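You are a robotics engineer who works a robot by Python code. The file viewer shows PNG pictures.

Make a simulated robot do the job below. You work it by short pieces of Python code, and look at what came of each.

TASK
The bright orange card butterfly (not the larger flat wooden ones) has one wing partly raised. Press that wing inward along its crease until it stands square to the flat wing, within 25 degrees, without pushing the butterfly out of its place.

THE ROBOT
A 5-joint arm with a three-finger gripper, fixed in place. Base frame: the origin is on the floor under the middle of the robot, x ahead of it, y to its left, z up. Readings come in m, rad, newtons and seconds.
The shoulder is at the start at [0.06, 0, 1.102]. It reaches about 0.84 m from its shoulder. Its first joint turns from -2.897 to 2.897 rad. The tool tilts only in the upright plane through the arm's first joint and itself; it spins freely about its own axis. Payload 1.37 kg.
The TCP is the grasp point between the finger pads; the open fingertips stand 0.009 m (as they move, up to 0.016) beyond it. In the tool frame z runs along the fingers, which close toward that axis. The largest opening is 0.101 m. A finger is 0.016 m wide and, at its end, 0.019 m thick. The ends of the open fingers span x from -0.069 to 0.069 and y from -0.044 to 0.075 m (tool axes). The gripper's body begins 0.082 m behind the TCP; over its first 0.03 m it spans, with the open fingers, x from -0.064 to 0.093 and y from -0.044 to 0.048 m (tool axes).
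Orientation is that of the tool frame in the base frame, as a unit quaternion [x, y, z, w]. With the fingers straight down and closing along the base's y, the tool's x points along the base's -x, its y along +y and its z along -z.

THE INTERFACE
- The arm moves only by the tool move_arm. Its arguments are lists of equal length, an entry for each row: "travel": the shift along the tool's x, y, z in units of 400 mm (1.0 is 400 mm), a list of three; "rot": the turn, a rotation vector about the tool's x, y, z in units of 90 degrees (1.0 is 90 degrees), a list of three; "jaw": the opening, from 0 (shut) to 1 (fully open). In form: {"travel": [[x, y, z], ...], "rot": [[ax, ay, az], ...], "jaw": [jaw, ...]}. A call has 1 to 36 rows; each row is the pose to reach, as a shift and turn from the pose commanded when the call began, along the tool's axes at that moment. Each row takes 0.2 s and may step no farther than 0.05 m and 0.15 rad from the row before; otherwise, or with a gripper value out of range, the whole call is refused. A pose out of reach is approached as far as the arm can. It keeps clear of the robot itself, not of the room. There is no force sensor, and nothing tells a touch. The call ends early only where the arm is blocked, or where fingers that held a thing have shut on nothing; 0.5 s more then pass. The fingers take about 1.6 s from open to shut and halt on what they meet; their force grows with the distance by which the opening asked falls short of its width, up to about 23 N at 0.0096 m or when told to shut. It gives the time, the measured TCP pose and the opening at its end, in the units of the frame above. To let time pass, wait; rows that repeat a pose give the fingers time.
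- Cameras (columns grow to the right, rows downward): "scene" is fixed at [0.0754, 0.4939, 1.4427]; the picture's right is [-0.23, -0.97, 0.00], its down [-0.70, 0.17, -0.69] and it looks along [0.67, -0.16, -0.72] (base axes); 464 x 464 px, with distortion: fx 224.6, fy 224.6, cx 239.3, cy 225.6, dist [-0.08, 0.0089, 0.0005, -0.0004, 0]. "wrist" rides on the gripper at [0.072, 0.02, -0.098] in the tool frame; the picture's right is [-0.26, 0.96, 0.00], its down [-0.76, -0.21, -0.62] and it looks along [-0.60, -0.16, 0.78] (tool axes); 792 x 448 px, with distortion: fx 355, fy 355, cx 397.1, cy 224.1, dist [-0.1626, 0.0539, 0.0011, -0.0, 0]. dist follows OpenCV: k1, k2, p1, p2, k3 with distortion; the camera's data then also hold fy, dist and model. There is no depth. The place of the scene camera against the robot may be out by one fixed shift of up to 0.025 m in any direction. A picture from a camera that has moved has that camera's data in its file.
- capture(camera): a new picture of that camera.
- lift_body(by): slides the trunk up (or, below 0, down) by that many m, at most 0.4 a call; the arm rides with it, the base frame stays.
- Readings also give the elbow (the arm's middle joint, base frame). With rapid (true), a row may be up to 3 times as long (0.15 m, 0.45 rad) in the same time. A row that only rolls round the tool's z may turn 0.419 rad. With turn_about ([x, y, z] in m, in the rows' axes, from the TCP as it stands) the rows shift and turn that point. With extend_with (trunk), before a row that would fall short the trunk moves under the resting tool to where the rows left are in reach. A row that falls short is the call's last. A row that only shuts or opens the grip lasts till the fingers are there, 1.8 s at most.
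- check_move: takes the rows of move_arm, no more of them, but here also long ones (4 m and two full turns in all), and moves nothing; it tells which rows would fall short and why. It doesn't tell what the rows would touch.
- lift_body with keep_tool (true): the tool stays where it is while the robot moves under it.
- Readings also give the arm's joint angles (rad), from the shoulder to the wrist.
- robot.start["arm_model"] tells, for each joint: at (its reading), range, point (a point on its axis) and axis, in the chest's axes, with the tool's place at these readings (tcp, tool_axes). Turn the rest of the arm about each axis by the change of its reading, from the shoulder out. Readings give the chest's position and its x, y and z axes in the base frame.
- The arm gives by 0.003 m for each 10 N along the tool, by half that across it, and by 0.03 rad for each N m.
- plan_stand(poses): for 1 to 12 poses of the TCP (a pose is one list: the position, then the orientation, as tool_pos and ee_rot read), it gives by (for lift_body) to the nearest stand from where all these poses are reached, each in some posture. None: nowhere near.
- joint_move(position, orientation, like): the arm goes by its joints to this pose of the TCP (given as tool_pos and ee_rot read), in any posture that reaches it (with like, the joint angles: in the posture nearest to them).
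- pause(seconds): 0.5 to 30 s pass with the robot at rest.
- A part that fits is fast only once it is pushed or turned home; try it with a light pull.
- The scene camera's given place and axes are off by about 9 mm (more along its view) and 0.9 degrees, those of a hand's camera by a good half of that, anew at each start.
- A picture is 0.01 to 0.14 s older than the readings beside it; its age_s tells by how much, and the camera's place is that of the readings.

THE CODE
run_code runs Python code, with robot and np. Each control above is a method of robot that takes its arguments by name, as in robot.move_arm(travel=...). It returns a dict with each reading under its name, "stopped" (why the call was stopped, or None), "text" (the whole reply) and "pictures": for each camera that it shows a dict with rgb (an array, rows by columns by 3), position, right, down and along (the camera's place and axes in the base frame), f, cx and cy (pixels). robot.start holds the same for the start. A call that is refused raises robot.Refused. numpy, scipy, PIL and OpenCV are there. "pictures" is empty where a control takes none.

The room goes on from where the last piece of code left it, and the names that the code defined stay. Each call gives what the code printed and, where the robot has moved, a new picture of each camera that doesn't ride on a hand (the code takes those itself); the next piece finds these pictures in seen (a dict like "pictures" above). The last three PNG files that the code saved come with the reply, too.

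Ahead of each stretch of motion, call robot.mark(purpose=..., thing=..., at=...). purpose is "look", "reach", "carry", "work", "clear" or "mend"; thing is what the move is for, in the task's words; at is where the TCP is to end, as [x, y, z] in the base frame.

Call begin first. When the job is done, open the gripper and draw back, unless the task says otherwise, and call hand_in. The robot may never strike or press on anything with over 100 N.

Request:
begin()

```text
The code runs in /workdir/runs/start0.
t: 0.0
tool_pos: [0.4919, -0.0072, 0.9409]
ee_rot: [0.0, 1.0, 0.001, 0.0]
grip_width: 0.0987
joint angles: [0.017, 0.648, 0.0, 1.77, 0.0, 0.723, -0.017]
elbow: [0.2896, -0.0033, 1.3493]
trunk travel left (down, up): [-0.501, 0.089]
chest position: [0.0004, 0.0005, 1.1002]
chest axes: [[1.0, -0.0002, -0.0001], [0.0002, 1.0, -0.0007], [0.0001, 0.0007, 1.0]]
at 0 s; pictures: scene
```

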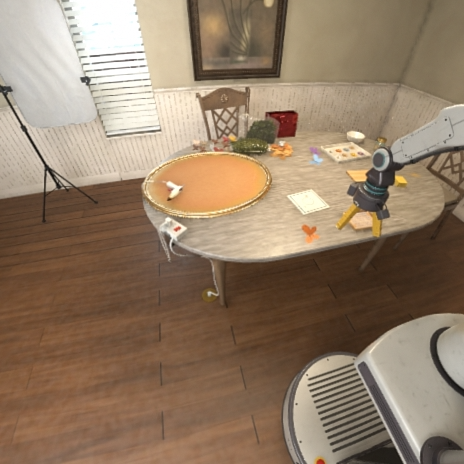

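```python
from PIL import Image
import cv2, json
s=robot.start
print({k:v for k,v in s.items() if k not in('pictures',)})
r=robot.capture(camera='wrist')
w0=r['pictures']['wrist']
print({k:v for k,v in w0.items() if k!='rgb'})
sc=s['pictures']['scene']
print({k:v for k,v in sc.items() if k!='rgb'})
Image.fromarray(w0['rgb']).resize((1584,896),Image.LANCZOS).save('w0.png')
Image.fromarray(sc['rgb']).crop((270,150,420,270)).resize((1200,960),Image.BICUBIC).save('s0.png')
```

```text
{'stopped': None, 'text': 't: 0.0\ntool_pos: [0.4919, -0.0072, 0.9409]\nee_rot: [0.0, 1.0, 0.001, 0.0]\ngrip_width: 0.0987\njoint angles: [0.017, 0.648, 0.0, 1.77, 0.0, 0.723, -0.017]\nelbow: [0.2896, -0.0033, 1.3493]\ntrunk travel left (down, up): [-0.501, 0.089]\nchest position: [0.0004, 0.0005, 1.1002]\nchest axes: [[1.0, -0.0002, -0.0001], [0.0002, 1.0, -0.0007], [0.0001, 0.0007, 1.0]]', 't': 0.0, 'tool_pos': [0.4919, -0.0072, 0.9409], 'ee_rot': [0.0, 1.0, 0.001, 0.0], 'grip_width': 0.0987, 'joint angles': [0.017, 0.648, 0.0, 1.77, 0.0, 0.723, -0.017], 'elbow': [0.2896, -0.0033, 1.3493], 'trunk travel left (down, up)': [-0.501, 0.089], 'chest position': [0.0004, 0.0005, 1.1002], 'chest axes': [[1.0, -0.0002, -0.0001], [0.0002, 1.0, -0.0007], [0.0001, 0.0007, 1.0]], 'arm_model': {'at': [0.01745, 0.64822, 0.0, 1.77046, 0.0, 0.72292, -0.01728], 'range': [[-2.86234, 2.86234], [-1.46608, 2.05949], [0.0, 0.0], [0.03491, 2.56563], [0.0, 0.0], [-2.00713, 2.00713], [-3.00197, 3.00197]], 'point': [[0.0599, -0.0006, -0.1563], [0.0599, -0.0007, 0.0001], [0.121, -0.0019, 0.0809], [0.2917, -0.005, 0.2482], [0.3736, -0.0064, 0.2082], [0.492, -0.0084, 0.074], [0.4921, -0.0083, 0.004]], 'axis': [[0.0001, 0.0007, -1.0], [0.0175, 0.9998, 0.0007], [0.0, 0.0, 0.0], [0.0175, 0.9998, 0.0007], [0.0, 0.0, 0.0], [0.0175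, 0.9998, 0.0007], [0.0002, 0.0007, -1.0]], 'slides': [False, False, False, False, False, False, False], 'tcp': [0.4921, -0.0082, -0.1609], 'tool_axes': [[-1.0, 0.0001, -0.0002], [0.0001, 1.0, 0.0007], [0.0002, 0.0007, -1.0]]}}
{'position': array([0.4183, 0.0144, 1.0383]), 'right': array([0.2656, 0.9641, 0.002 ]), 'down': array([ 0.7556, -0.2094,  0.6207]), 'along': array([ 0.5988, -0.1633, -0.7841]), 'f': 355.0, 'cx': 397.1, 'cy': 224.1, 'fy': 355.0, 'dist': array([-0.1626,  0.0539,  0.0011, -0.    ,  0.    ]), 'model': 'radial', 'age_s': 0.029}
{'position': array([0.0754, 0.4939, 1.4427]), 'right': array([-0.2311, -0.9729,  0.    ]), 'down': array([-0.703 ,  0.167 , -0.6913]), 'along': array([ 0.6726, -0.1598, -0.7226]), 'f': 224.6, 'cx': 239.3, 'cy': 225.6, 'fy': 224.6, 'dist': array([-0.08  ,  0.0089,  0.0005, -0.0004,  0.    ]), 'model': 'radial', 'age_s': 0.041}
at 0 s; pictures: w0.png, s0.png
```

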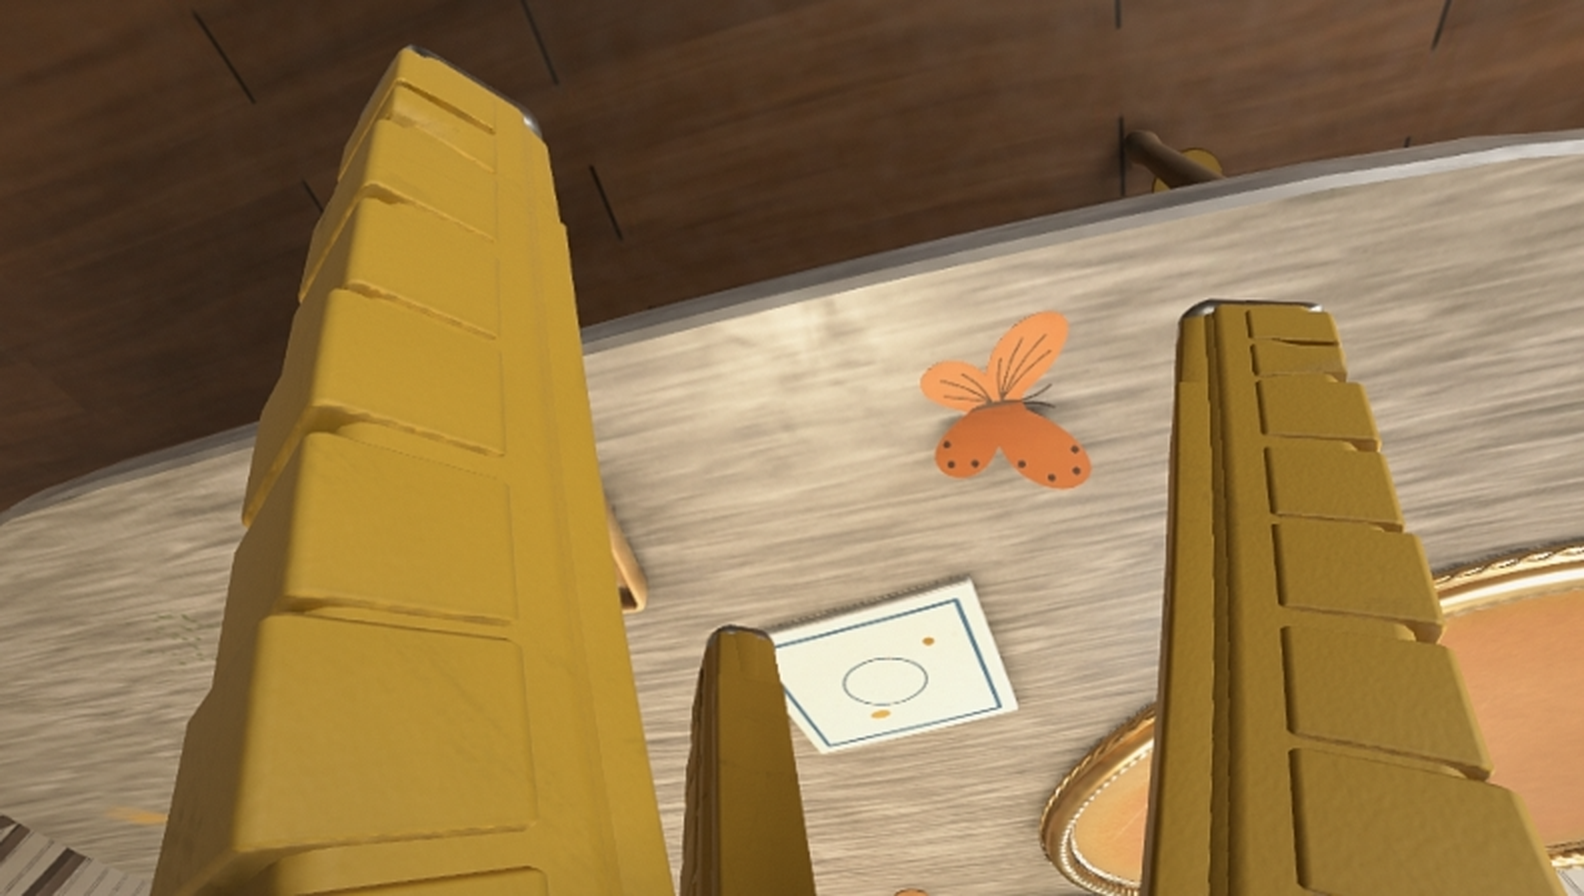

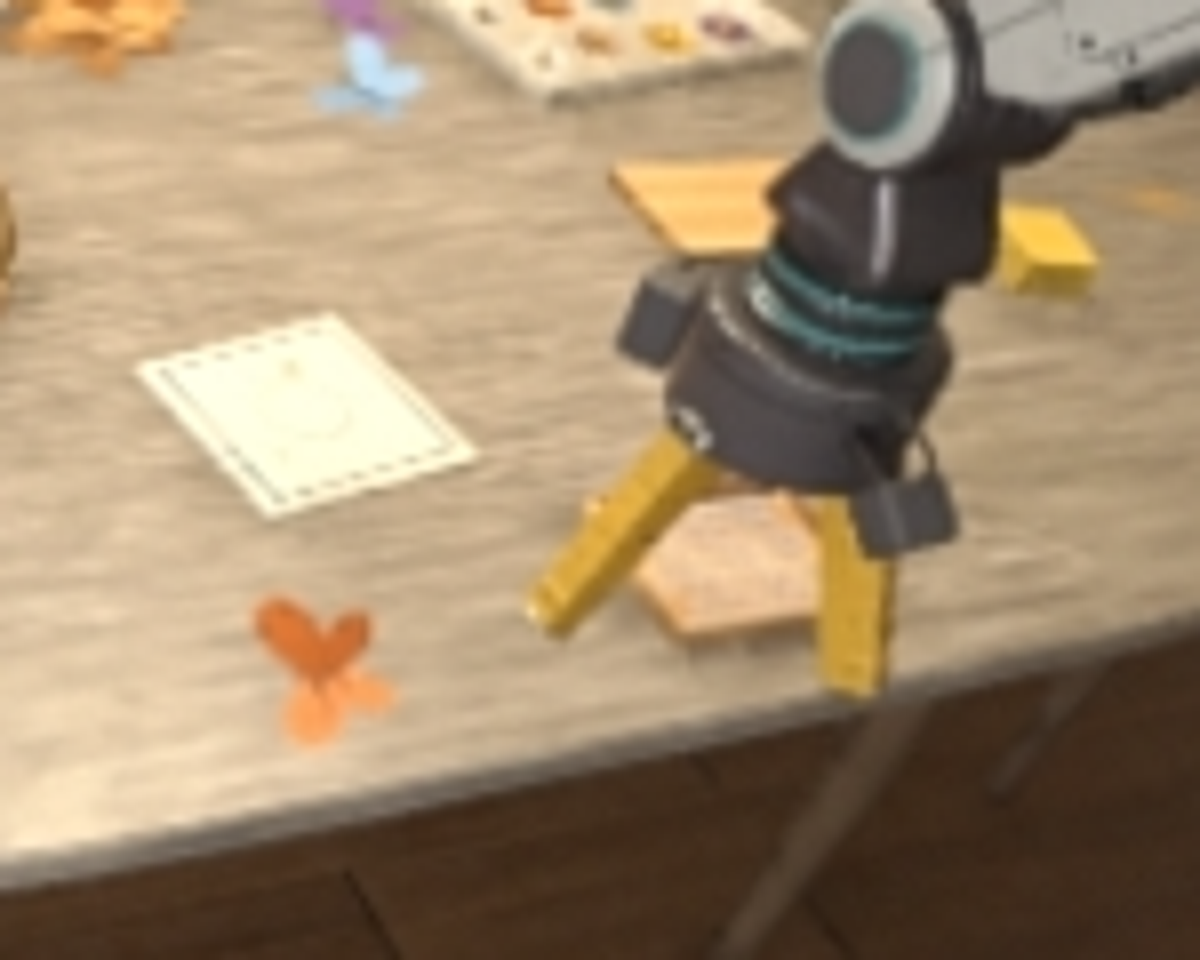

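```python
def crop(p,box,k,name,grid=10):
    im=Image.fromarray(p['rgb']).crop(box).resize(((box[2]-box[0])*k,(box[3]-box[1])*k),Image.BICUBIC)
    a=np.array(im).copy()
    if grid:
        for x in range((box[0]//grid+1)*grid,box[2],grid):
            X=int((x-box[0]+.5)*k); cv2.line(a,(X,0),(X,8),(0,0,255),1); cv2.putText(a,str(x),(X-12,20),0,.4,(0,0,255),1)
        for y in range((box[1]//grid+1)*grid,box[3],grid):
            Y=int((y-box[1]+.5)*k); cv2.line(a,(0,Y),(8,Y),(0,0,255),1); cv2.putText(a,str(y),(10,Y+4),0,.4,(0,0,255),1)
    Image.fromarray(a).save(name)
crop(w0,(445,140,565,260),9,'w0c.png')
crop(sc,(290,212,330,252),24,'s0c.png',5)
```

```text
at 0 s; pictures: w0c.png, s0c.png
```

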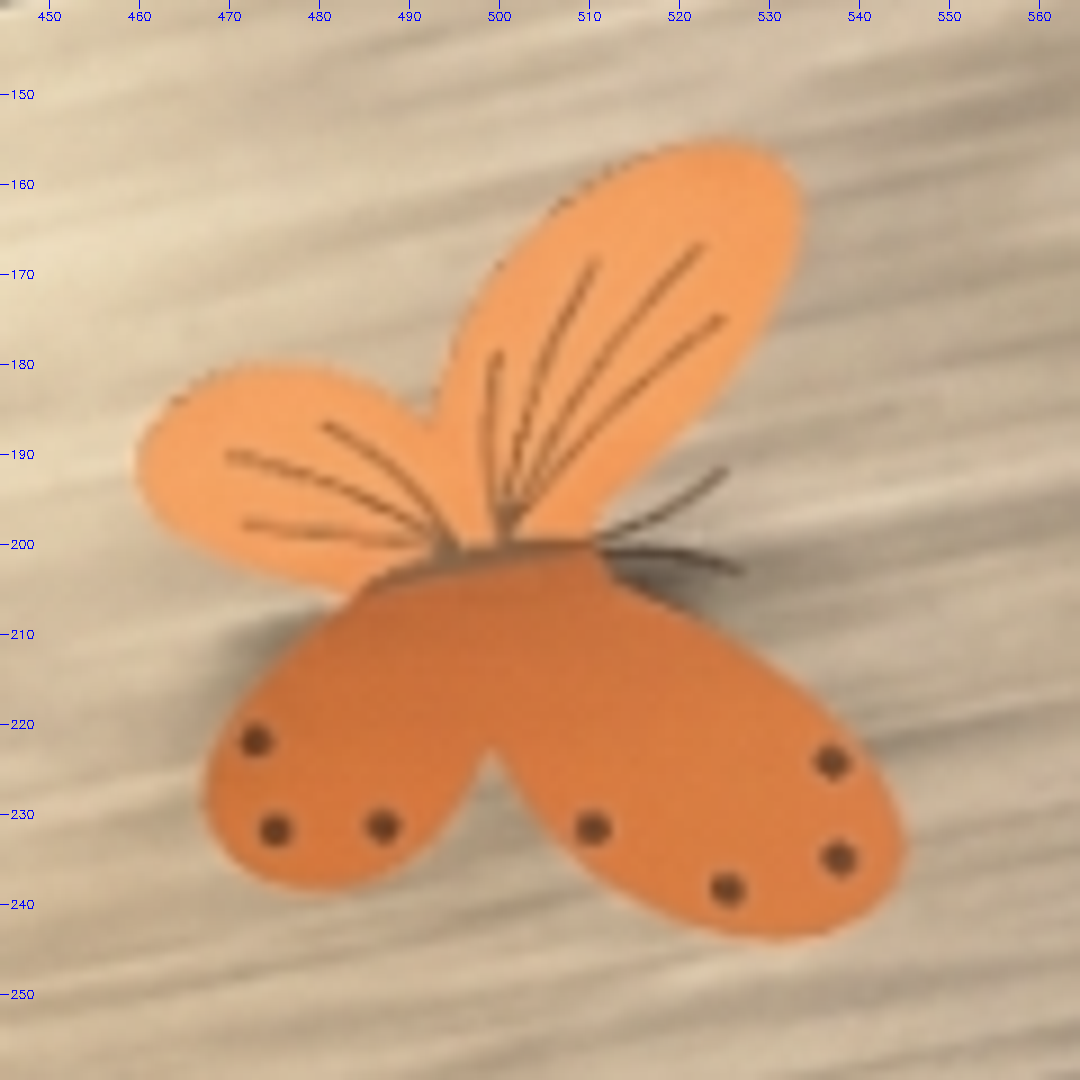

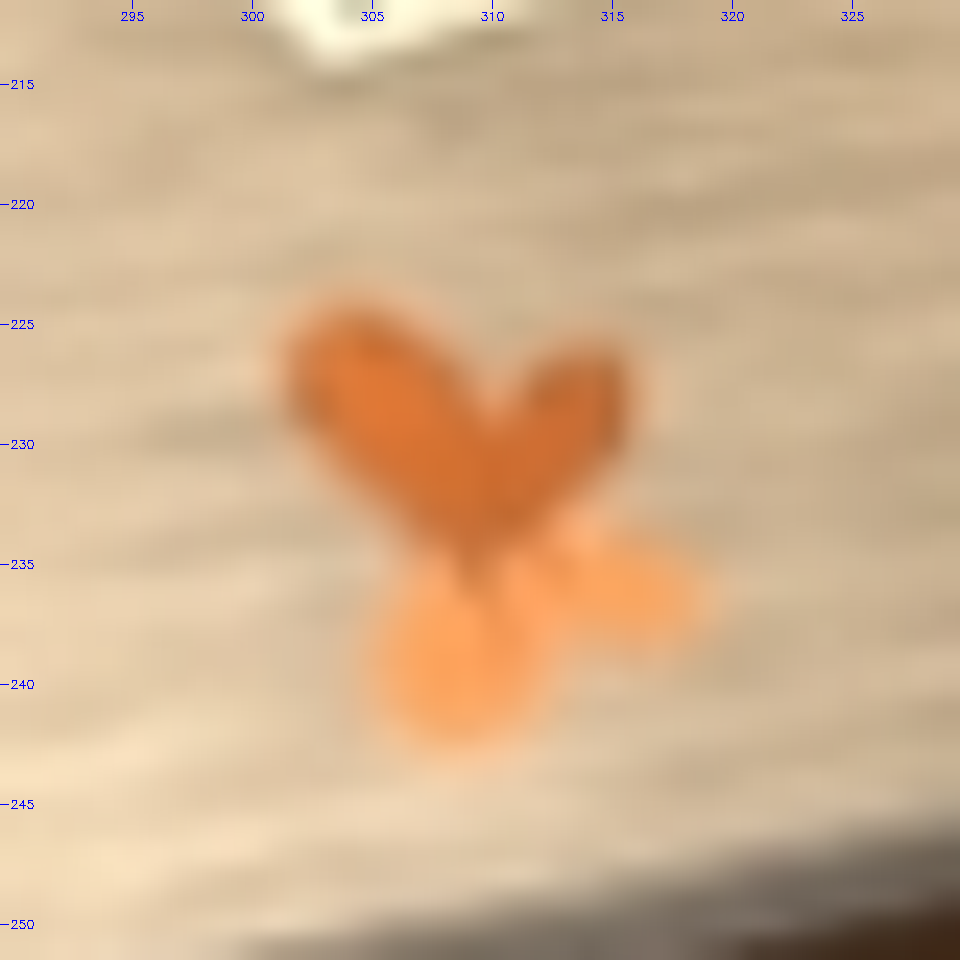

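```python
def KD(p):
    return np.array([[p['f'],0,p['cx']],[0,p['fy'],p['cy']],[0,0,1]]),np.array(p['dist'],float)
def RC(p): return np.stack([p['right'],p['down'],p['along']],1)
def ray(p,uv):
    K,D=KD(p)
    n=cv2.undistortPointsIter(np.array(uv,float).reshape(-1,1,2),K,D,None,None,(3,100,1e-10)).reshape(-1,2)
    d=np.c_[n,np.ones(len(n))]@RC(p).T
    d/=np.linalg.norm(d,axis=1)[:,None]
    return d if np.ndim(uv)>1 else d[0]
def proj(p,X):
    K,D=KD(p)
    Xc=(np.array(X,float).reshape(-1,3)-p['position'])@RC(p)
    o=cv2.projectPoints(Xc,np.zeros(3),np.zeros(3),K,D)[0].reshape(-1,2)
    return o if np.ndim(X)>1 else o[0]
def tri(obs):
    A=np.zeros((3,3));b=np.zeros(3)
    for p,uv in obs:
        d=ray(p,uv);M=np.eye(3)-np.outer(d,d);A+=M;b+=M@p['position']
    X=np.linalg.solve(A,b)
    return X,[np.round(proj(p,X)-uv,1) for p,uv in obs]
def onz(p,uv,z):
    d=ray(p,uv); t=(z-p['position'][2])/d[...,2]
    return p['position']+d*np.array(t)[...,None]
np.set_printoptions(precision=4,suppress=True)
S=lambda x,y:(270+x/8-.5,150+y/8-.5)
for a,b in [((485,288.3),S(272,520)),((509,353.5),S(133,372)),((411,376),S(333,312)),((499,222.5),(310,229)),((511,200),(307.5,235.5)),((492.5,187),(313,238)),((541,241),(302.5,224.5)),((472,236),(315.3,226.3)),((530,156.5),(308,243))]:
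    print(tri([(w0,a),(sc,b)]))
```

```text
(array([0.7368, 0.0345, 0.7541]), [array([  0.4, -12.9]), array([ 0.3, -3.3])])
(array([0.8814, 0.0575, 0.7566]), [array([  2.7, -13.3]), array([ 1.2, -3.7])])
(array([ 0.8977, -0.0884,  0.7625]), [array([  4.5, -10.4]), array([ 1.6, -2.9])])
(array([0.638 , 0.0553, 0.762 ]), [array([ -2.1, -12.8]), array([-0.4, -3. ])])
(array([0.6231, 0.0715, 0.7455]), [array([ -3.3, -15.5]), array([-0.7, -3.6])])
(array([0.6055, 0.0548, 0.7434]), [array([ -3.9, -14.9]), array([-0.9, -3.4])])
(array([0.6491, 0.0893, 0.787 ]), [array([ -1.5, -13.9]), array([-0.2, -3.1])])
(array([0.6449, 0.0274, 0.7651]), [array([ -1.7, -12.9]), array([-0.3, -3. ])])
(array([0.5803, 0.0913, 0.748 ]), [array([ -4.3, -13.9]), array([-1.1, -3.1])])
at 0 s; pictures: none, as the robot has not moved
```

```python
from scipy.optimize import least_squares
from scipy.spatial import cKDTree
from scipy.spatial.transform import Rotation as Rot
def orange_contour(p,box,k=6,thr=None):
    a=np.array(Image.fromarray(p['rgb']).crop(box).resize(((box[2]-box[0])*k,(box[3]-box[1])*k),Image.BICUBIC)).astype(float)
    o=(a[...,0]-a[...,1])
    o=cv2.GaussianBlur(o,(0,0),k*.4)
    if thr is None: thr=(np.percentile(o,20)+np.percentile(o,92))/2
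    m=(o>thr).astype(np.uint8)
    m=cv2.morphologyEx(m,cv2.MORPH_CLOSE,np.ones((3,3),np.uint8))
    cs,_=cv2.findContours(m,cv2.RETR_EXTERNAL,cv2.CHAIN_APPROX_NONE)
    cs=[c[:,0,:] for c in cs if cv2.contourArea(c)>50*k*k]
    return [ (c+.5)/k-.5+np.array(box[:2]) for c in cs],thr
cs,thr=orange_contour(w0,(445,140,565,260))
print(len(cs),thr)
C=np.vstack(cs)
A_,B_=np.array([483.,206]),np.array([511,200.])
n_=np.array([-(B_-A_)[1],(B_-A_)[0]]);n_/=np.linalg.norm(n_)
sd=(C-A_)@n_
near=(np.abs(sd)<9)&(C[:,0]>480)&(C[:,0]<509)
flat0=C[(sd<-2.5)&~near];rais0=C[(sd>2.5)&~near]
def frame(x0,yaw,z,y0=0.06):
    o=np.array([x0,y0,z]);u=np.array([-np.sin(yaw),np.cos(yaw),0]);v=np.array([np.cos(yaw),np.sin(yaw),0])
    return o,u,v
ez=np.array([0,0,1.])
for zt in (0.74,0.75,0.76):
    F=onz(w0,flat0,zt)
    def model(q):
        o,u,v=frame(q[0],q[1],zt)
        a=(F-o)@u;b=-(F-o)@v
        return o+a[:,None]*u+b[:,None]*(np.cos(q[2])*v+np.sin(q[2])*ez),a,b
    def res(q):
        P=proj(w0,model(q)[0])
        return cKDTree(P).query(rais0[::3])[0]
    a0=onz(w0,(497,202.5),zt)
    for t0 in(0.5,0.9):
        f=least_squares(res,[a0[0],0.0,t0],x_scale=[.001,.02,.05],loss='soft_l1',f_scale=.5)
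        X,a,b=model(f.x)
        print(zt,a0,f.x[0],np.degrees(f.x[1:]),np.sqrt(np.mean(f.fun**2)),a.min(),a.max(),b.max(),X[b.argmax()])
def overlay(p,box,k,name,sets):
    a=np.array(Image.fromarray(p['rgb']).crop(box).resize(((box[2]-box[0])*k,(box[3]-box[1])*k),Image.BICUBIC)).copy()
    for P,c in sets:
        for q in P:
            cv2.circle(a,(int((q[0]-box[0]+.5)*k),int((q[1]-box[1]+.5)*k)),1,c,-1)
    Image.fromarray(a).save(name)
overlay(w0,(445,140,565,260),8,'o.png',[(proj(w0,X),(0,0,255)),(flat0,(0,255,0))])
```

```text
1 53.94457266946309
0.74 [0.6462 0.0597 0.74  ] 0.6467981649001444 [-0.5653 54.7002] 0.13570626432797536 -0.03613373997156782 0.03922096610182403 0.04969900411385412 [0.6758 0.0859 0.7806]
0.74 [0.6462 0.0597 0.74  ] 0.6467981777341728 [-0.5654 54.7004] 0.1357062755607985 -0.03613374720420715 0.03922095313633671 0.04969902553205171 [0.6758 0.0859 0.7806]
0.75 [0.6386 0.0581 0.75  ] 0.6391532483158529 [-0.5654 54.7004] 0.1357062724962992 -0.03645116036583815 0.03637740287138931 0.048032947770570565 [0.6671 0.0835 0.7892]
0.75 [0.6386 0.0581 0.75  ] 0.6391532368324226 [-0.5653 54.7002] 0.13570626424613152 -0.036451153556315466 0.03637741508315592 0.048032928686957514 [0.6671 0.0835 0.7892]
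0.76 [0.6309 0.0566 0.76  ] 0.6315083013694179 [-0.5653 54.7001] 0.13570626095513286 -0.036768567396530685 0.03353386354405184 0.046366846384085995 [0.6585 0.0811 0.7978]
0.76 [0.6309 0.0566 0.76  ] 0.6315083075116806 [-0.5653 54.7002] 0.13570626540527353 -0.036768567932025174 0.0335338626254348 0.04636685302791803 [0.6585 0.0811 0.7978]
at 0 s; pictures: o.png
```

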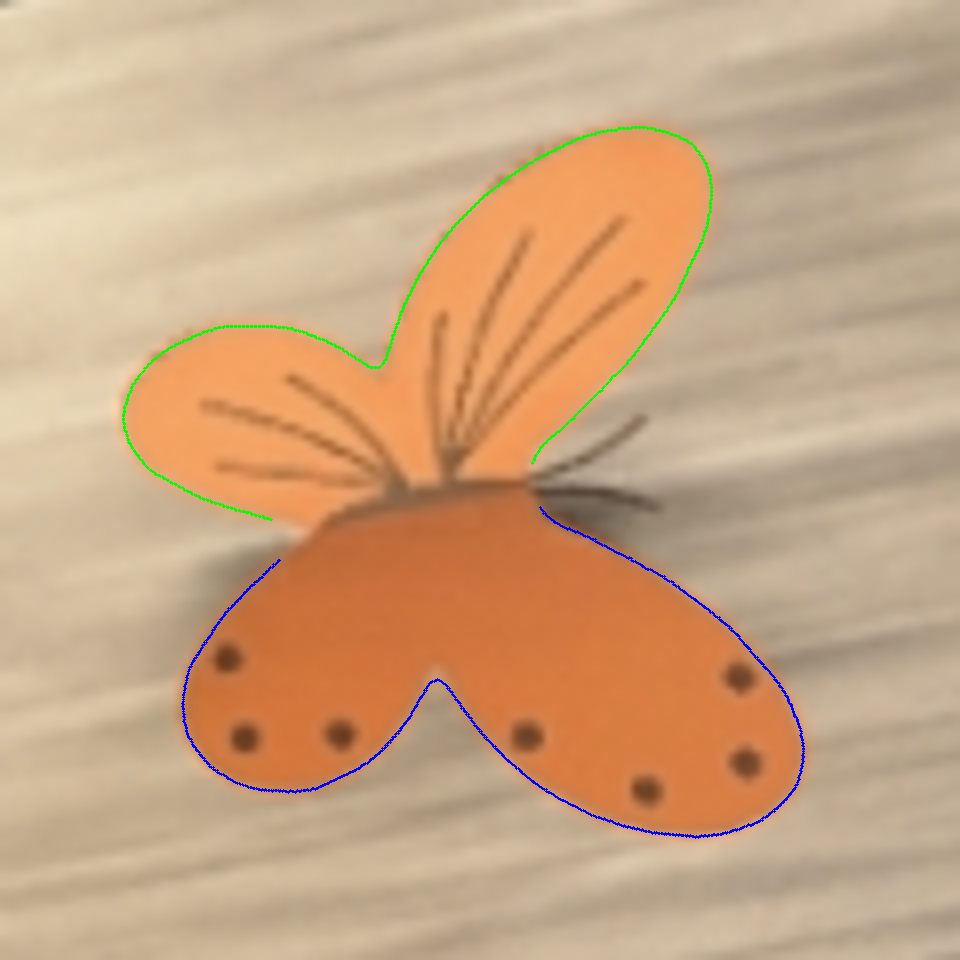

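```python
def pose(r): return np.array(r['tool_pos']),Rot.from_quat(r['ee_rot']).as_matrix()
r0=r
p0,R0=pose(r0)
print(r0['text'])
def toolcam(p,r):
    t,R=pose(r); q=dict(p)
    q['position']=R.T@(p['position']-t)
    for k in('right','down','along'): q[k]=R.T@p[k]
    return q
wt=toolcam(w0,r0)
print({k:v for k,v in wt.items() if k!='rgb'})
def onplane(p,uv,n,c):
    d=ray(p,uv);n=np.array(n,float);t=(c-p['position']@n)/(d@n);return p['position']+d*np.array(t)[...,None]
for uv in [(1215,303),(1325,305),(1338,318),(1232,600),(1240,890),(1500,790),(1385,420)]:
    print('A side',uv,onplane(wt,np.array(uv)/2-.25,(1,0,0),0.008))
for uv in [(1180,320),(1163,600),(1143,890)]:
    print('A far',uv,onplane(wt,np.array(uv)/2-.25,(1,0,0),-0.008))
eB=np.array([np.cos(np.radians(-30)),np.sin(np.radians(-30)),0]);nB=np.array([-eB[1],eB[0],0])
for uv in [(405,47),(530,112),(570,400),(625,880),(240,850)]:
    X=onplane(wt,np.array(uv)/2-.25,nB,0.008);print('B side',uv,X@eB,X[2])
crop(w0,(560,130,792,448),3,'a.png',20)
crop(w0,(300,280,460,448),6,'c.png',20)
```

```text
Traceback (most recent call last):
  File "code5", line 4, in <module>
    p0,R0=pose(r0)
          ~~~~^^^^
  File "code5", line 2, in pose
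    def pose(r): return np.array(r['tool_pos']),Rot.from_quat(r['ee_rot']).as_matrix()
                                 ~^^^^^^^^^^^^
KeyError: 'tool_pos'
at 0 s; pictures: none, as the robot has not moved
```

```python
print(r.keys(), r['text'])
r0=robot.start
p0,R0=pose(r0)
def toolcam(p,r):
    t,R=pose(r); q=dict(p)
    q['position']=R.T@(p['position']-t)
    for k in('right','down','along'): q[k]=R.T@p[k]
    return q
wt=toolcam(w0,r0)
print({k:v for k,v in wt.items() if k!='rgb'})
def onplane(p,uv,n,c):
    d=ray(p,uv);n=np.array(n,float);t=(c-p['position']@n)/(d@n);return p['position']+d*np.array(t)[...,None]
for uv in [(1215,303),(1325,305),(1338,318),(1232,600),(1240,890),(1500,790),(1385,420)]:
    print('A side',uv,onplane(wt,np.array(uv)/2-.25,(1,0,0),0.008))
for uv in [(1180,320),(1163,600),(1143,890)]:
    print('A far',uv,onplane(wt,np.array(uv)/2-.25,(1,0,0),-0.008))
eB=np.array([np.cos(np.radians(-30)),np.sin(np.radians(-30)),0]);nB=np.array([-eB[1],eB[0],0])
for uv in [(405,47),(530,112),(570,400),(625,880),(240,850)]:
    X=onplane(wt,np.array(uv)/2-.25,nB,0.008);print('B side',uv,X@eB,X[2])
crop(w0,(560,130,792,448),3,'a.png',20)
crop(w0,(300,280,460,448),6,'c.png',20)
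```

```text
dict_keys(['stopped', 'text', 'taken', 'pictures']) taken
{'position': array([ 0.0736,  0.0218, -0.0974]), 'right': array([-0.2656,  0.9641, -0.0001]), 'down': array([-0.7556, -0.2082, -0.6211]), 'along': array([-0.5988, -0.1649,  0.7838]), 'f': 355.0, 'cx': 397.1, 'cy': 224.1, 'fy': 355.0, 'dist': array([-0.1626,  0.0539,  0.0011, -0.    ,  0.    ]), 'model': 'radial', 'age_s': 0.029}
A side (1215, 303) [0.008  0.0752 0.0031]
A side (1325, 305) [ 0.008   0.0899 -0.004 ]
A side (1338, 318) [ 0.008   0.0895 -0.0081]
A side (1232, 600) [ 0.008   0.0512 -0.0528]
A side (1240, 890) [ 0.008   0.0402 -0.0797]
A side (1500, 790) [ 0.008   0.0624 -0.0751]
A side (1385, 420) [ 0.008   0.0814 -0.0315]
A far (1180, 320) [-0.008   0.0793  0.0242]
A far (1163, 600) [-0.008   0.0499 -0.0397]
A far (1143, 890) [-0.008   0.0356 -0.074 ]
B side (405, 47) 0.08401799013307047 0.010414256792369278
B side (530, 112) 0.06625697302029145 0.02182522388733779
B side (570, 400) 0.04008514625057844 -0.03468366299358176
B side (625, 880) 0.023220687439600915 -0.07891259717437057
B side (240, 850) 0.0475324620469421 -0.0843223301374908
at 0 s; pictures: a.png, c.png
```

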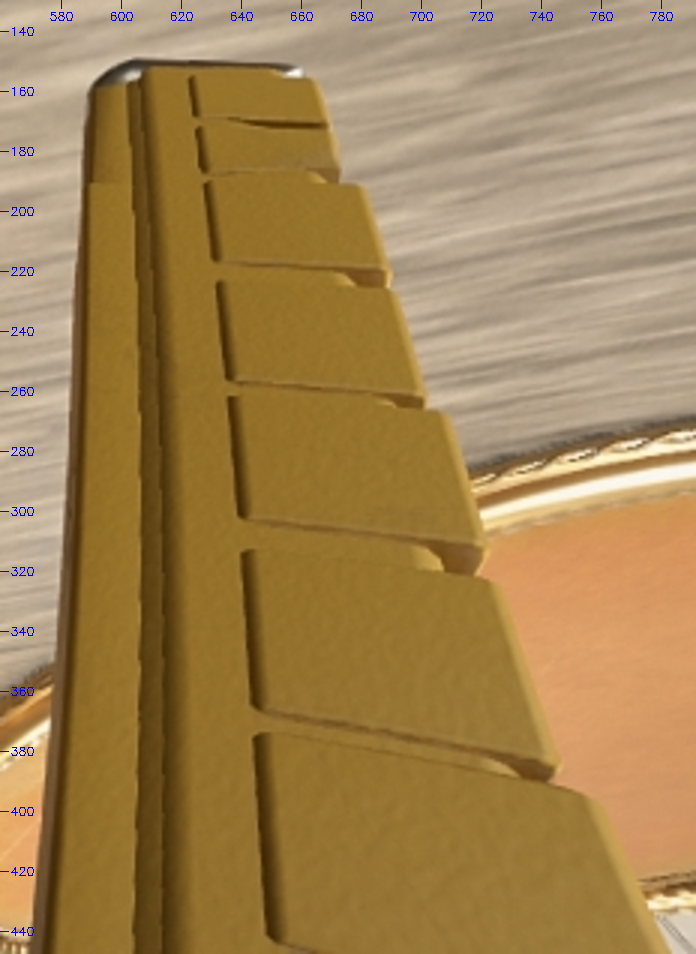

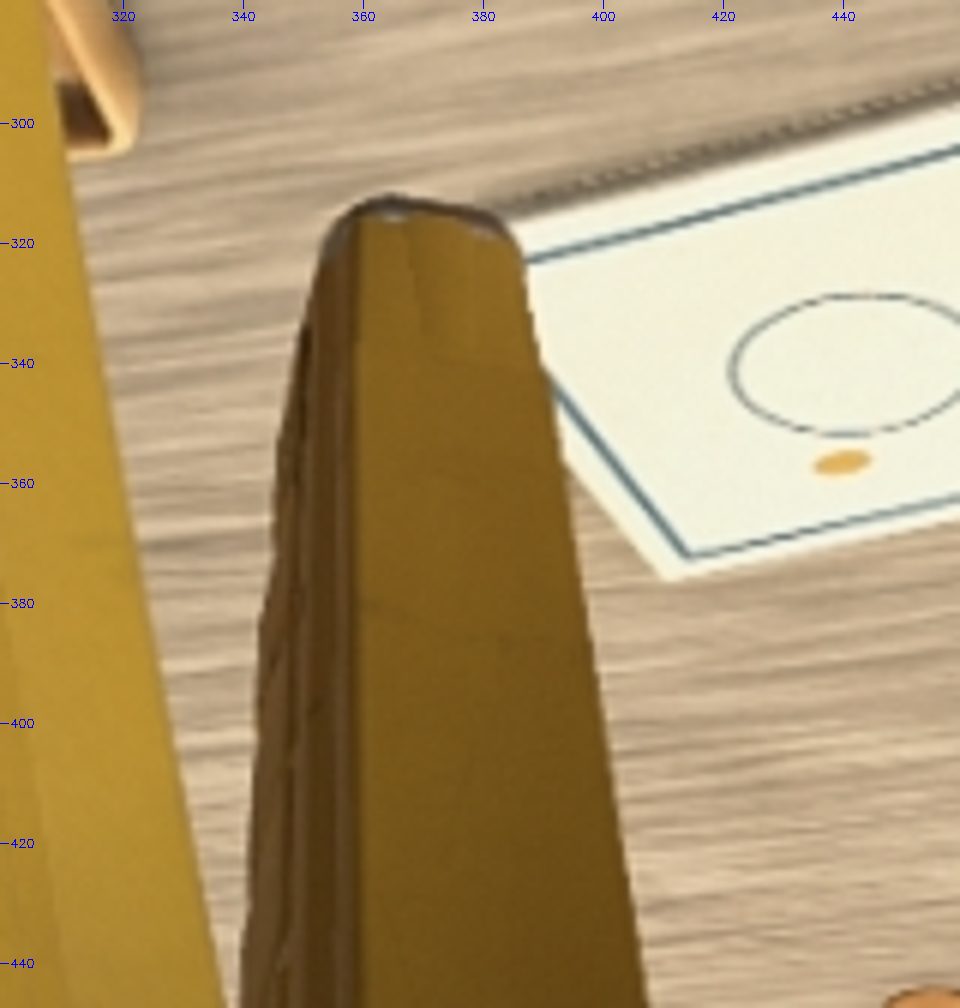

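```python
crop(w0,(140,10,310,240),5,'b.png',20)
crop(w0,(575,140,735,320),6,'a.png',20)
crop(w0,(90,200,340,448),4,'b2.png',20)
```

```text
at 0 s; pictures: b.png, a.png, b2.png
```

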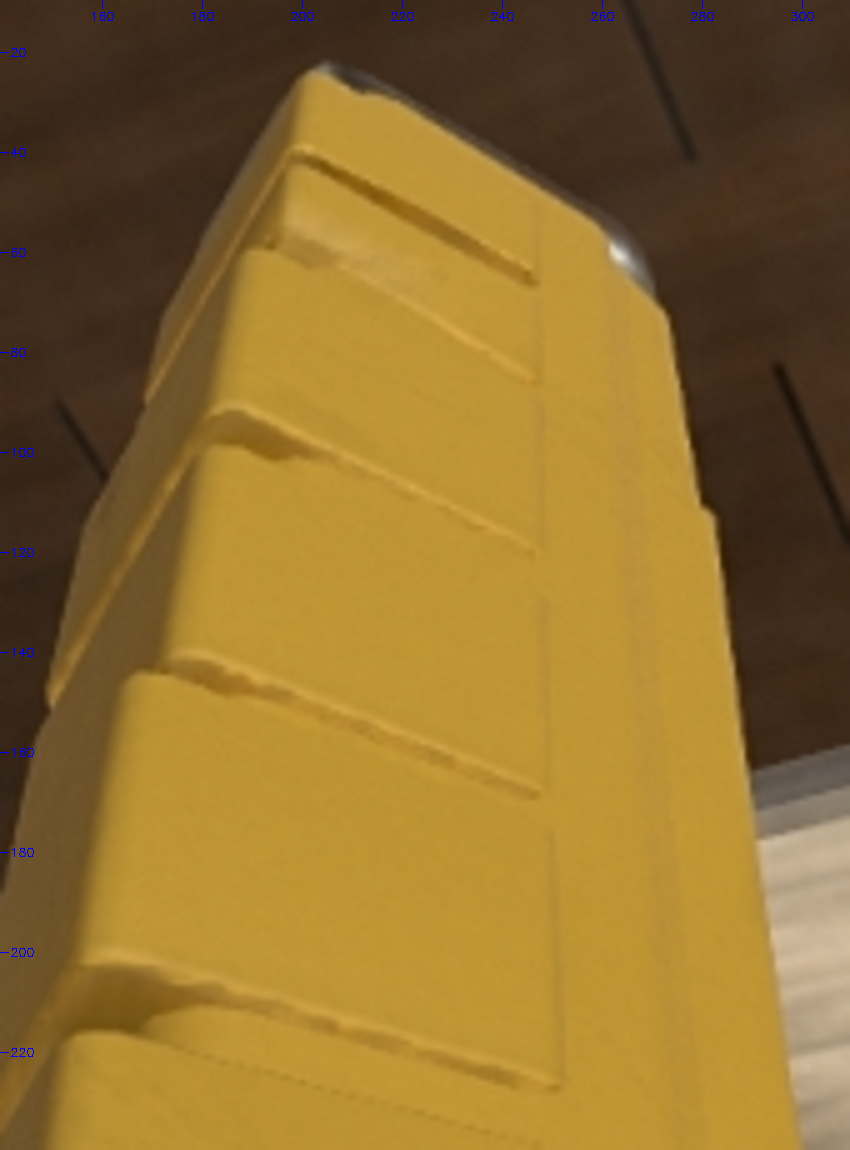

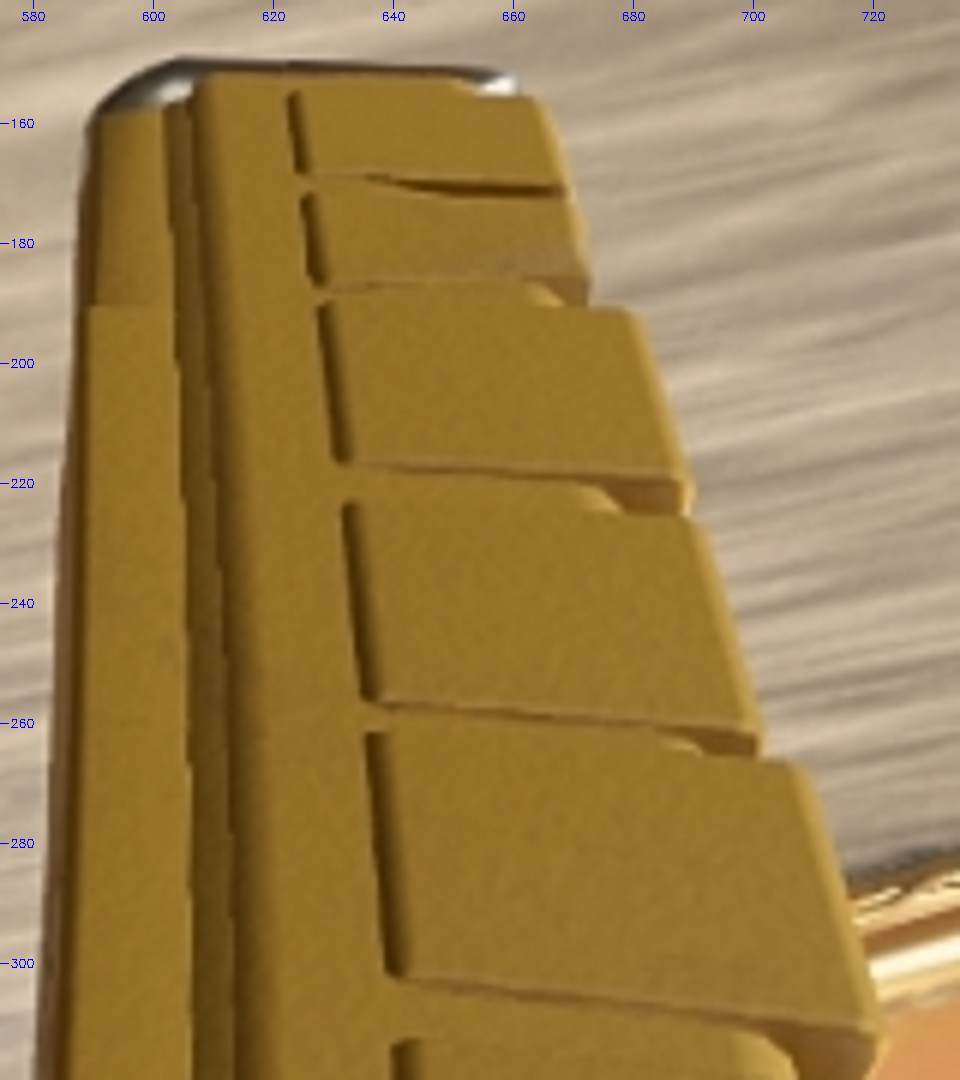

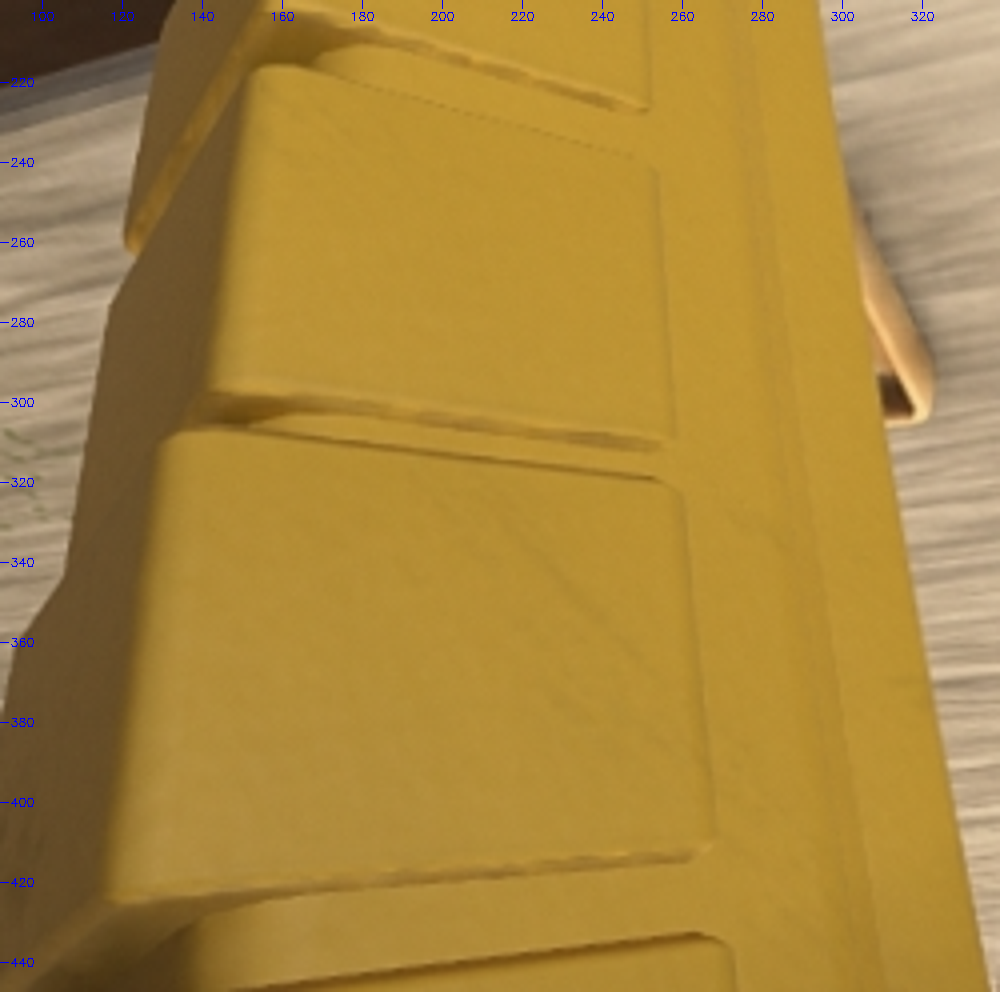

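```python
cA=lambda x,y:(575+x/6-.5,140+y/6-.5); cA2=lambda x,y:(560+x/3-.5,130+y/3-.5)
cB=lambda x,y:(140+x/5-.5,10+y/5-.5); cB2=lambda x,y:(90+x/4-.5,200+y/4-.5); cC=lambda x,y:(300+x/6-.5,280+y/6-.5)
ANG={'A':90,'B':-30,'C':210}
def fpt(f,r,s,z):
    a=np.radians(ANG[f]);return np.array([r*np.cos(a)-s*np.sin(a),r*np.sin(a)+s*np.cos(a),z])
feats=[]
for a,b in [(cA(303,172),cB(538,278)),(cA(322,285),cB(538,380)),(cA(347,462),cB(540,552)),(cA(378,700),cB(545,793)),(cA(405,975),cB(558,1085)),(cA2(260,708),cB2(672,437)),(cA2(278,938),cB2(712,845)),
            (cA(563,185),cB(292,150)),(cA(682,475),cB(218,405)),(cA(752,728),cB(172,652)),(cA(870,1025),cB(88,950)),(cA(510,75),cB(325,62))]:
    feats.append([('A',-1,a),('B',1,b)])
feats.append([('A',-1,cA(180,66)),('A',1,cA(95,112)),('B',1,cB(630,232)),('C',1,cC(372,202)),('C',-1,cC(503,220))])
feats.append([('A',-1,cA(170,305)),('A',1,cA(88,308)),('B',1,cB(708,510)),('C',-1,cC(543,370))])
def corr(pt,d):
    q=dict(pt);q['position']=pt['position']+d[:3];Rr=Rot.from_rotvec(d[3:6]).as_matrix()
    for k in('right','down','along'): q[k]=Rr@pt[k]
    return q
def fres(x,fs=feats):
    c=corr(wt,x[:6]);o=[]
    for i,fe in enumerate(fs):
        r_,s_,z_=x[6+3*i:9+3*i]
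        for f_,sg,uv in fe: o+=list((proj(c,fpt(f_,r_,sg*s_,z_))-uv)/1.5)
        o.append((s_-.008)/.002)
    return np.r_[o,x[:3]/.005,x[3:6]/.008]
for fs in (feats,feats[:-1]):
    x0=[0]*6
    for fe in fs:
        X=onplane(wt,fe[0][2],(1,0,0),.008);x0+=[X[1],.008,X[2]]
    ff=least_squares(fres,x0,x_scale=.001,loss='soft_l1',args=(fs,))
    print(ff.x[:6],ff.cost);print(ff.x[6:].reshape(-1,3));print(np.round(ff.fun,1))
```

```text
[ 0.0139 -0.0059 -0.     -0.0026  0.0074 -0.007 ] 46.47510353018564
[[ 0.083   0.0079  0.0131]
 [ 0.0783  0.008   0.0018]
 [ 0.0718  0.008  -0.0132]
 [ 0.0649  0.008  -0.0296]
 [ 0.0584  0.0079 -0.0446]
 [ 0.0513  0.0078 -0.0606]
 [ 0.0448  0.0078 -0.0757]
 [ 0.0972  0.0067  0.0079]
 [ 0.0871  0.0071 -0.0187]
 [ 0.08    0.0068 -0.035 ]
 [ 0.0746  0.0067 -0.0505]
 [ 0.1018  0.0066  0.021 ]
 [ 0.0827  0.0061  0.0328]
 [ 0.0669  0.0064  0.0059]]
[ 0.  -0.   0.   0.  -0.1  0.1 -0.3 -0.1  0.3  0.   0.1 -0.3 -0.1  0.3
  0.   0.1 -0.2 -0.   0.2  0.   0.  -0.1 -0.   0.1 -0.   0.1 -0.5 -0.1
  0.4 -0.1  0.   0.3  0.1 -0.2 -0.1  0.2 -0.1  0.2  0.  -0.6  0.1  0.2
  0.1 -0.2 -0.5  0.1  0.1  0.1 -0.1 -0.6  0.1  0.2  0.1 -0.2 -0.7  0.3
 -0.2  0.2  0.1 -0.7 -2.7 -1.   5.5 10.1 -0.6  0.2  0.8 -0.5 -0.3 -0.2
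 -1.  -7.2  0.1  0.4 18.  -0.9 -0.6 -0.5 -0.7 -0.8  2.8 -1.2 -0.  -0.3
  0.9 -0.9]
[ 0.0041 -0.0071  0.     -0.0011  0.0052 -0.0072] 20.857569970859203
[[ 0.0731  0.008  -0.001 ]
 [ 0.069   0.0081 -0.0109]
 [ 0.0634  0.0082 -0.024 ]
 [ 0.0573  0.0082 -0.0383]
 [ 0.0517  0.0082 -0.0514]
 [ 0.0455  0.0081 -0.0654]
 [ 0.0399  0.0081 -0.0786]
 [ 0.0855  0.007  -0.0055]
 [ 0.0767  0.0074 -0.0288]
 [ 0.0706  0.0072 -0.043 ]
 [ 0.0659  0.0071 -0.0565]
 [ 0.0895  0.0068  0.006 ]
 [ 0.0731  0.0056  0.0176]]
[ 0.  -0.  -0.   0.   0.   0.1 -0.3 -0.1  0.2  0.1  0.1 -0.3 -0.1  0.2
  0.1  0.  -0.2 -0.1  0.2  0.1 -0.  -0.1 -0.   0.1  0.1  0.  -0.5 -0.1
  0.3  0.1 -0.   0.3  0.  -0.2  0.1  0.1 -0.   0.1  0.  -0.5 -0.   0.3
  0.1 -0.2 -0.3  0.1  0.1  0.1 -0.1 -0.4  0.   0.3  0.1 -0.2 -0.4  0.2
 -0.1  0.1  0.1 -0.6 -3.6 -1.   4.6 10.8 -1.   0.4  0.  -0.7 -0.5 -0.3
 -1.2  0.8 -1.4  0.  -0.1  0.6 -0.9]
at 0 s; pictures: none, as the robot has not moved
```

```python
from scipy.spatial.transform import Slerp
def orient(pos,tilt_deg,az_deg=0.):
    # tool z in the arm's plane, tilted outward by tilt; finger C points to azimuth az
    a=np.arctan2(pos[1],pos[0]-0.06);t=np.radians(tilt_deg)
    z=np.array([np.cos(a)*np.sin(t),np.sin(a)*np.sin(t),-np.cos(t)])
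    c=np.array([np.cos(np.radians(az_deg)),np.sin(np.radians(az_deg)),0]);c-=z*(c@z);c/=np.linalg.norm(c)
    B=np.stack([c,np.cross(z,c),z],1)
    return B@Rot.from_euler('z',-210,degrees=True).as_matrix()
def rows(cur,poses,jaws):
    p,R=cur
    return dict(travel=[list(map(float,R.T@(q-p)/.4)) for q,_ in poses],
                rot=[list(map(float,Rot.from_matrix(R.T@Q).as_rotvec()/(np.pi/2))) for _,Q in poses],jaw=[float(j) for j in jaws])
def ease(n):
    t=np.arange(1,n+1)/n;return t*t*(3-2*t)
cmd=(p0,R0)
H=np.array([0.636,0.083,0.853])
ss=ease(10)
P1=[]
for s_ in ss:
    q=p0+(H-p0)*s_; q[2]=p0[2]+(H[2]-p0[2])*s_**1.5
    P1.append((q,orient(q,0,-30+29.5*s_)))
rw=rows(cmd,P1,1-.3*ss)
print(robot.check_move(**rw)['text'])
q=np.array([0.64,0.083,0.79])
print(robot.check_move(**rows(cmd,P1+[(q,orient(q,0))],[.7]*11))['text'])
print(rw['rot'][0],rw['rot'][-1])
```

```text
every row is in reach
every row is in reach
[0.0012732170684676548, 9.177774718499248e-06, -0.009177774718499242] [0.0012449867901605117, 0.0003277776675438997, -0.32777766754389964]
at 0 s; pictures: scene
```

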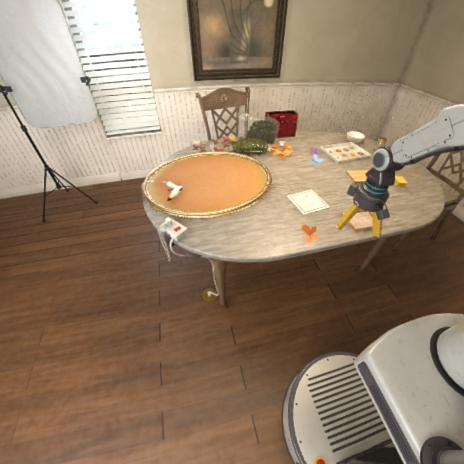

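```python
robot.mark(purpose='reach',thing='raised wing of the orange card butterfly',at=[float(v) for v in H])
r1=robot.move_arm(**rw);cmd=P1[-1]
print(r1['text'])
w1=robot.capture(camera='wrist')['pictures']['wrist']
print({k:v for k,v in w1.items() if k!='rgb'})
Image.fromarray(w1['rgb']).resize((1584,896),Image.LANCZOS).save('w1.png')
s1=robot.capture(camera='scene')['pictures']['scene']
crop(s1,(260,150,380,260),8,'s1.png')
```

```text
t: 2.5
tool_pos: [0.636, 0.083, 0.851]
ee_rot: [-0.255, 0.967, 0.0, 0.0]
grip_width: 0.0702
joint angles: [-0.143, 1.253, 0.0, 0.784, 0.0, 1.107, -0.374]
elbow: [0.3885, 0.0486, 1.1757]
joints allow a turn about the tool's z of: [3.316, -2.618]
trunk travel left (down, up): [-0.501, 0.089]
chest position: [0.0009, 0.0008, 1.1002]
chest axes: [[1.0, 0.0, -0.0005], [0.0, 1.0, -0.0009], [0.0005, 0.0009, 1.0]]
{'position': array([0.563 , 0.0656, 0.9492]), 'right': array([-0.2449,  0.9695, -0.0014]), 'down': array([0.7608, 0.1931, 0.6195]), 'along': array([ 0.6009,  0.1507, -0.785 ]), 'f': 355.0, 'cx': 397.1, 'cy': 224.1, 'fy': 355.0, 'dist': array([-0.1626,  0.0539,  0.0011, -0.    ,  0.    ]), 'model': 'radial', 'age_s': 0.05}
at 2 s; pictures: scene, w1.png, s1.png
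```

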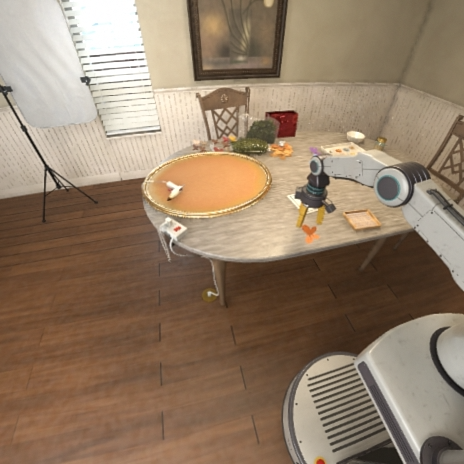

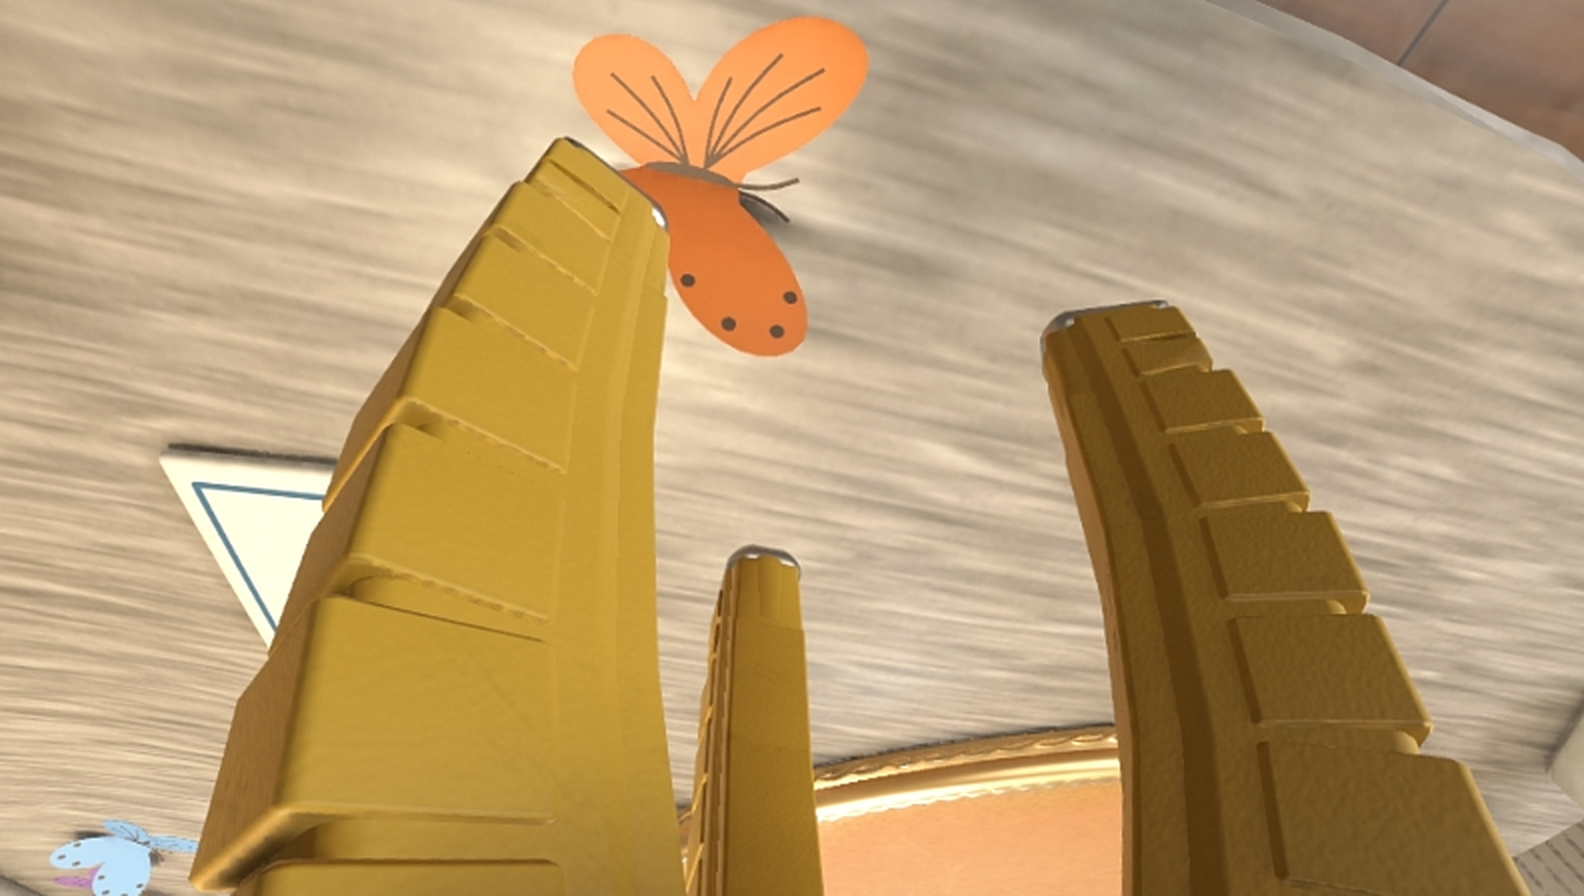

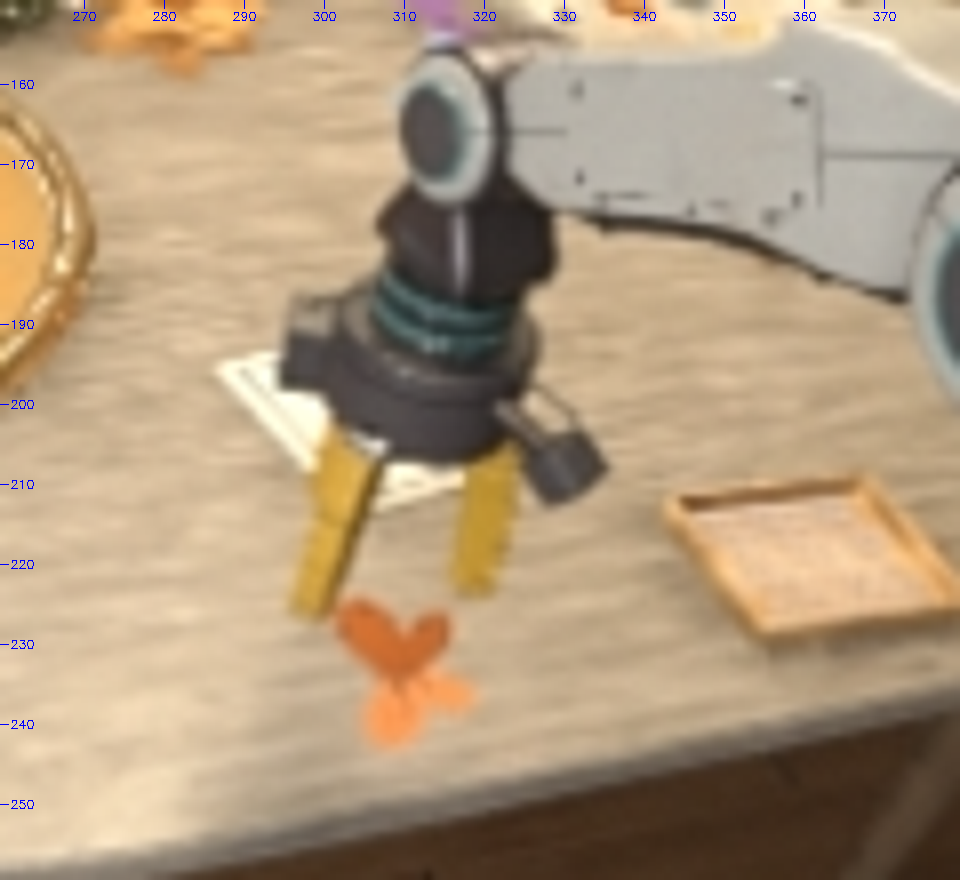

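```python
crop(w1,(270,0,450,190),6,'w1c.png')
crop(w1,(340,255,420,345),10,'c.png')
crop(w1,(510,135,670,315),6,'a.png')
```

```text
at 2 s; pictures: w1c.png, c.png, a.png
```

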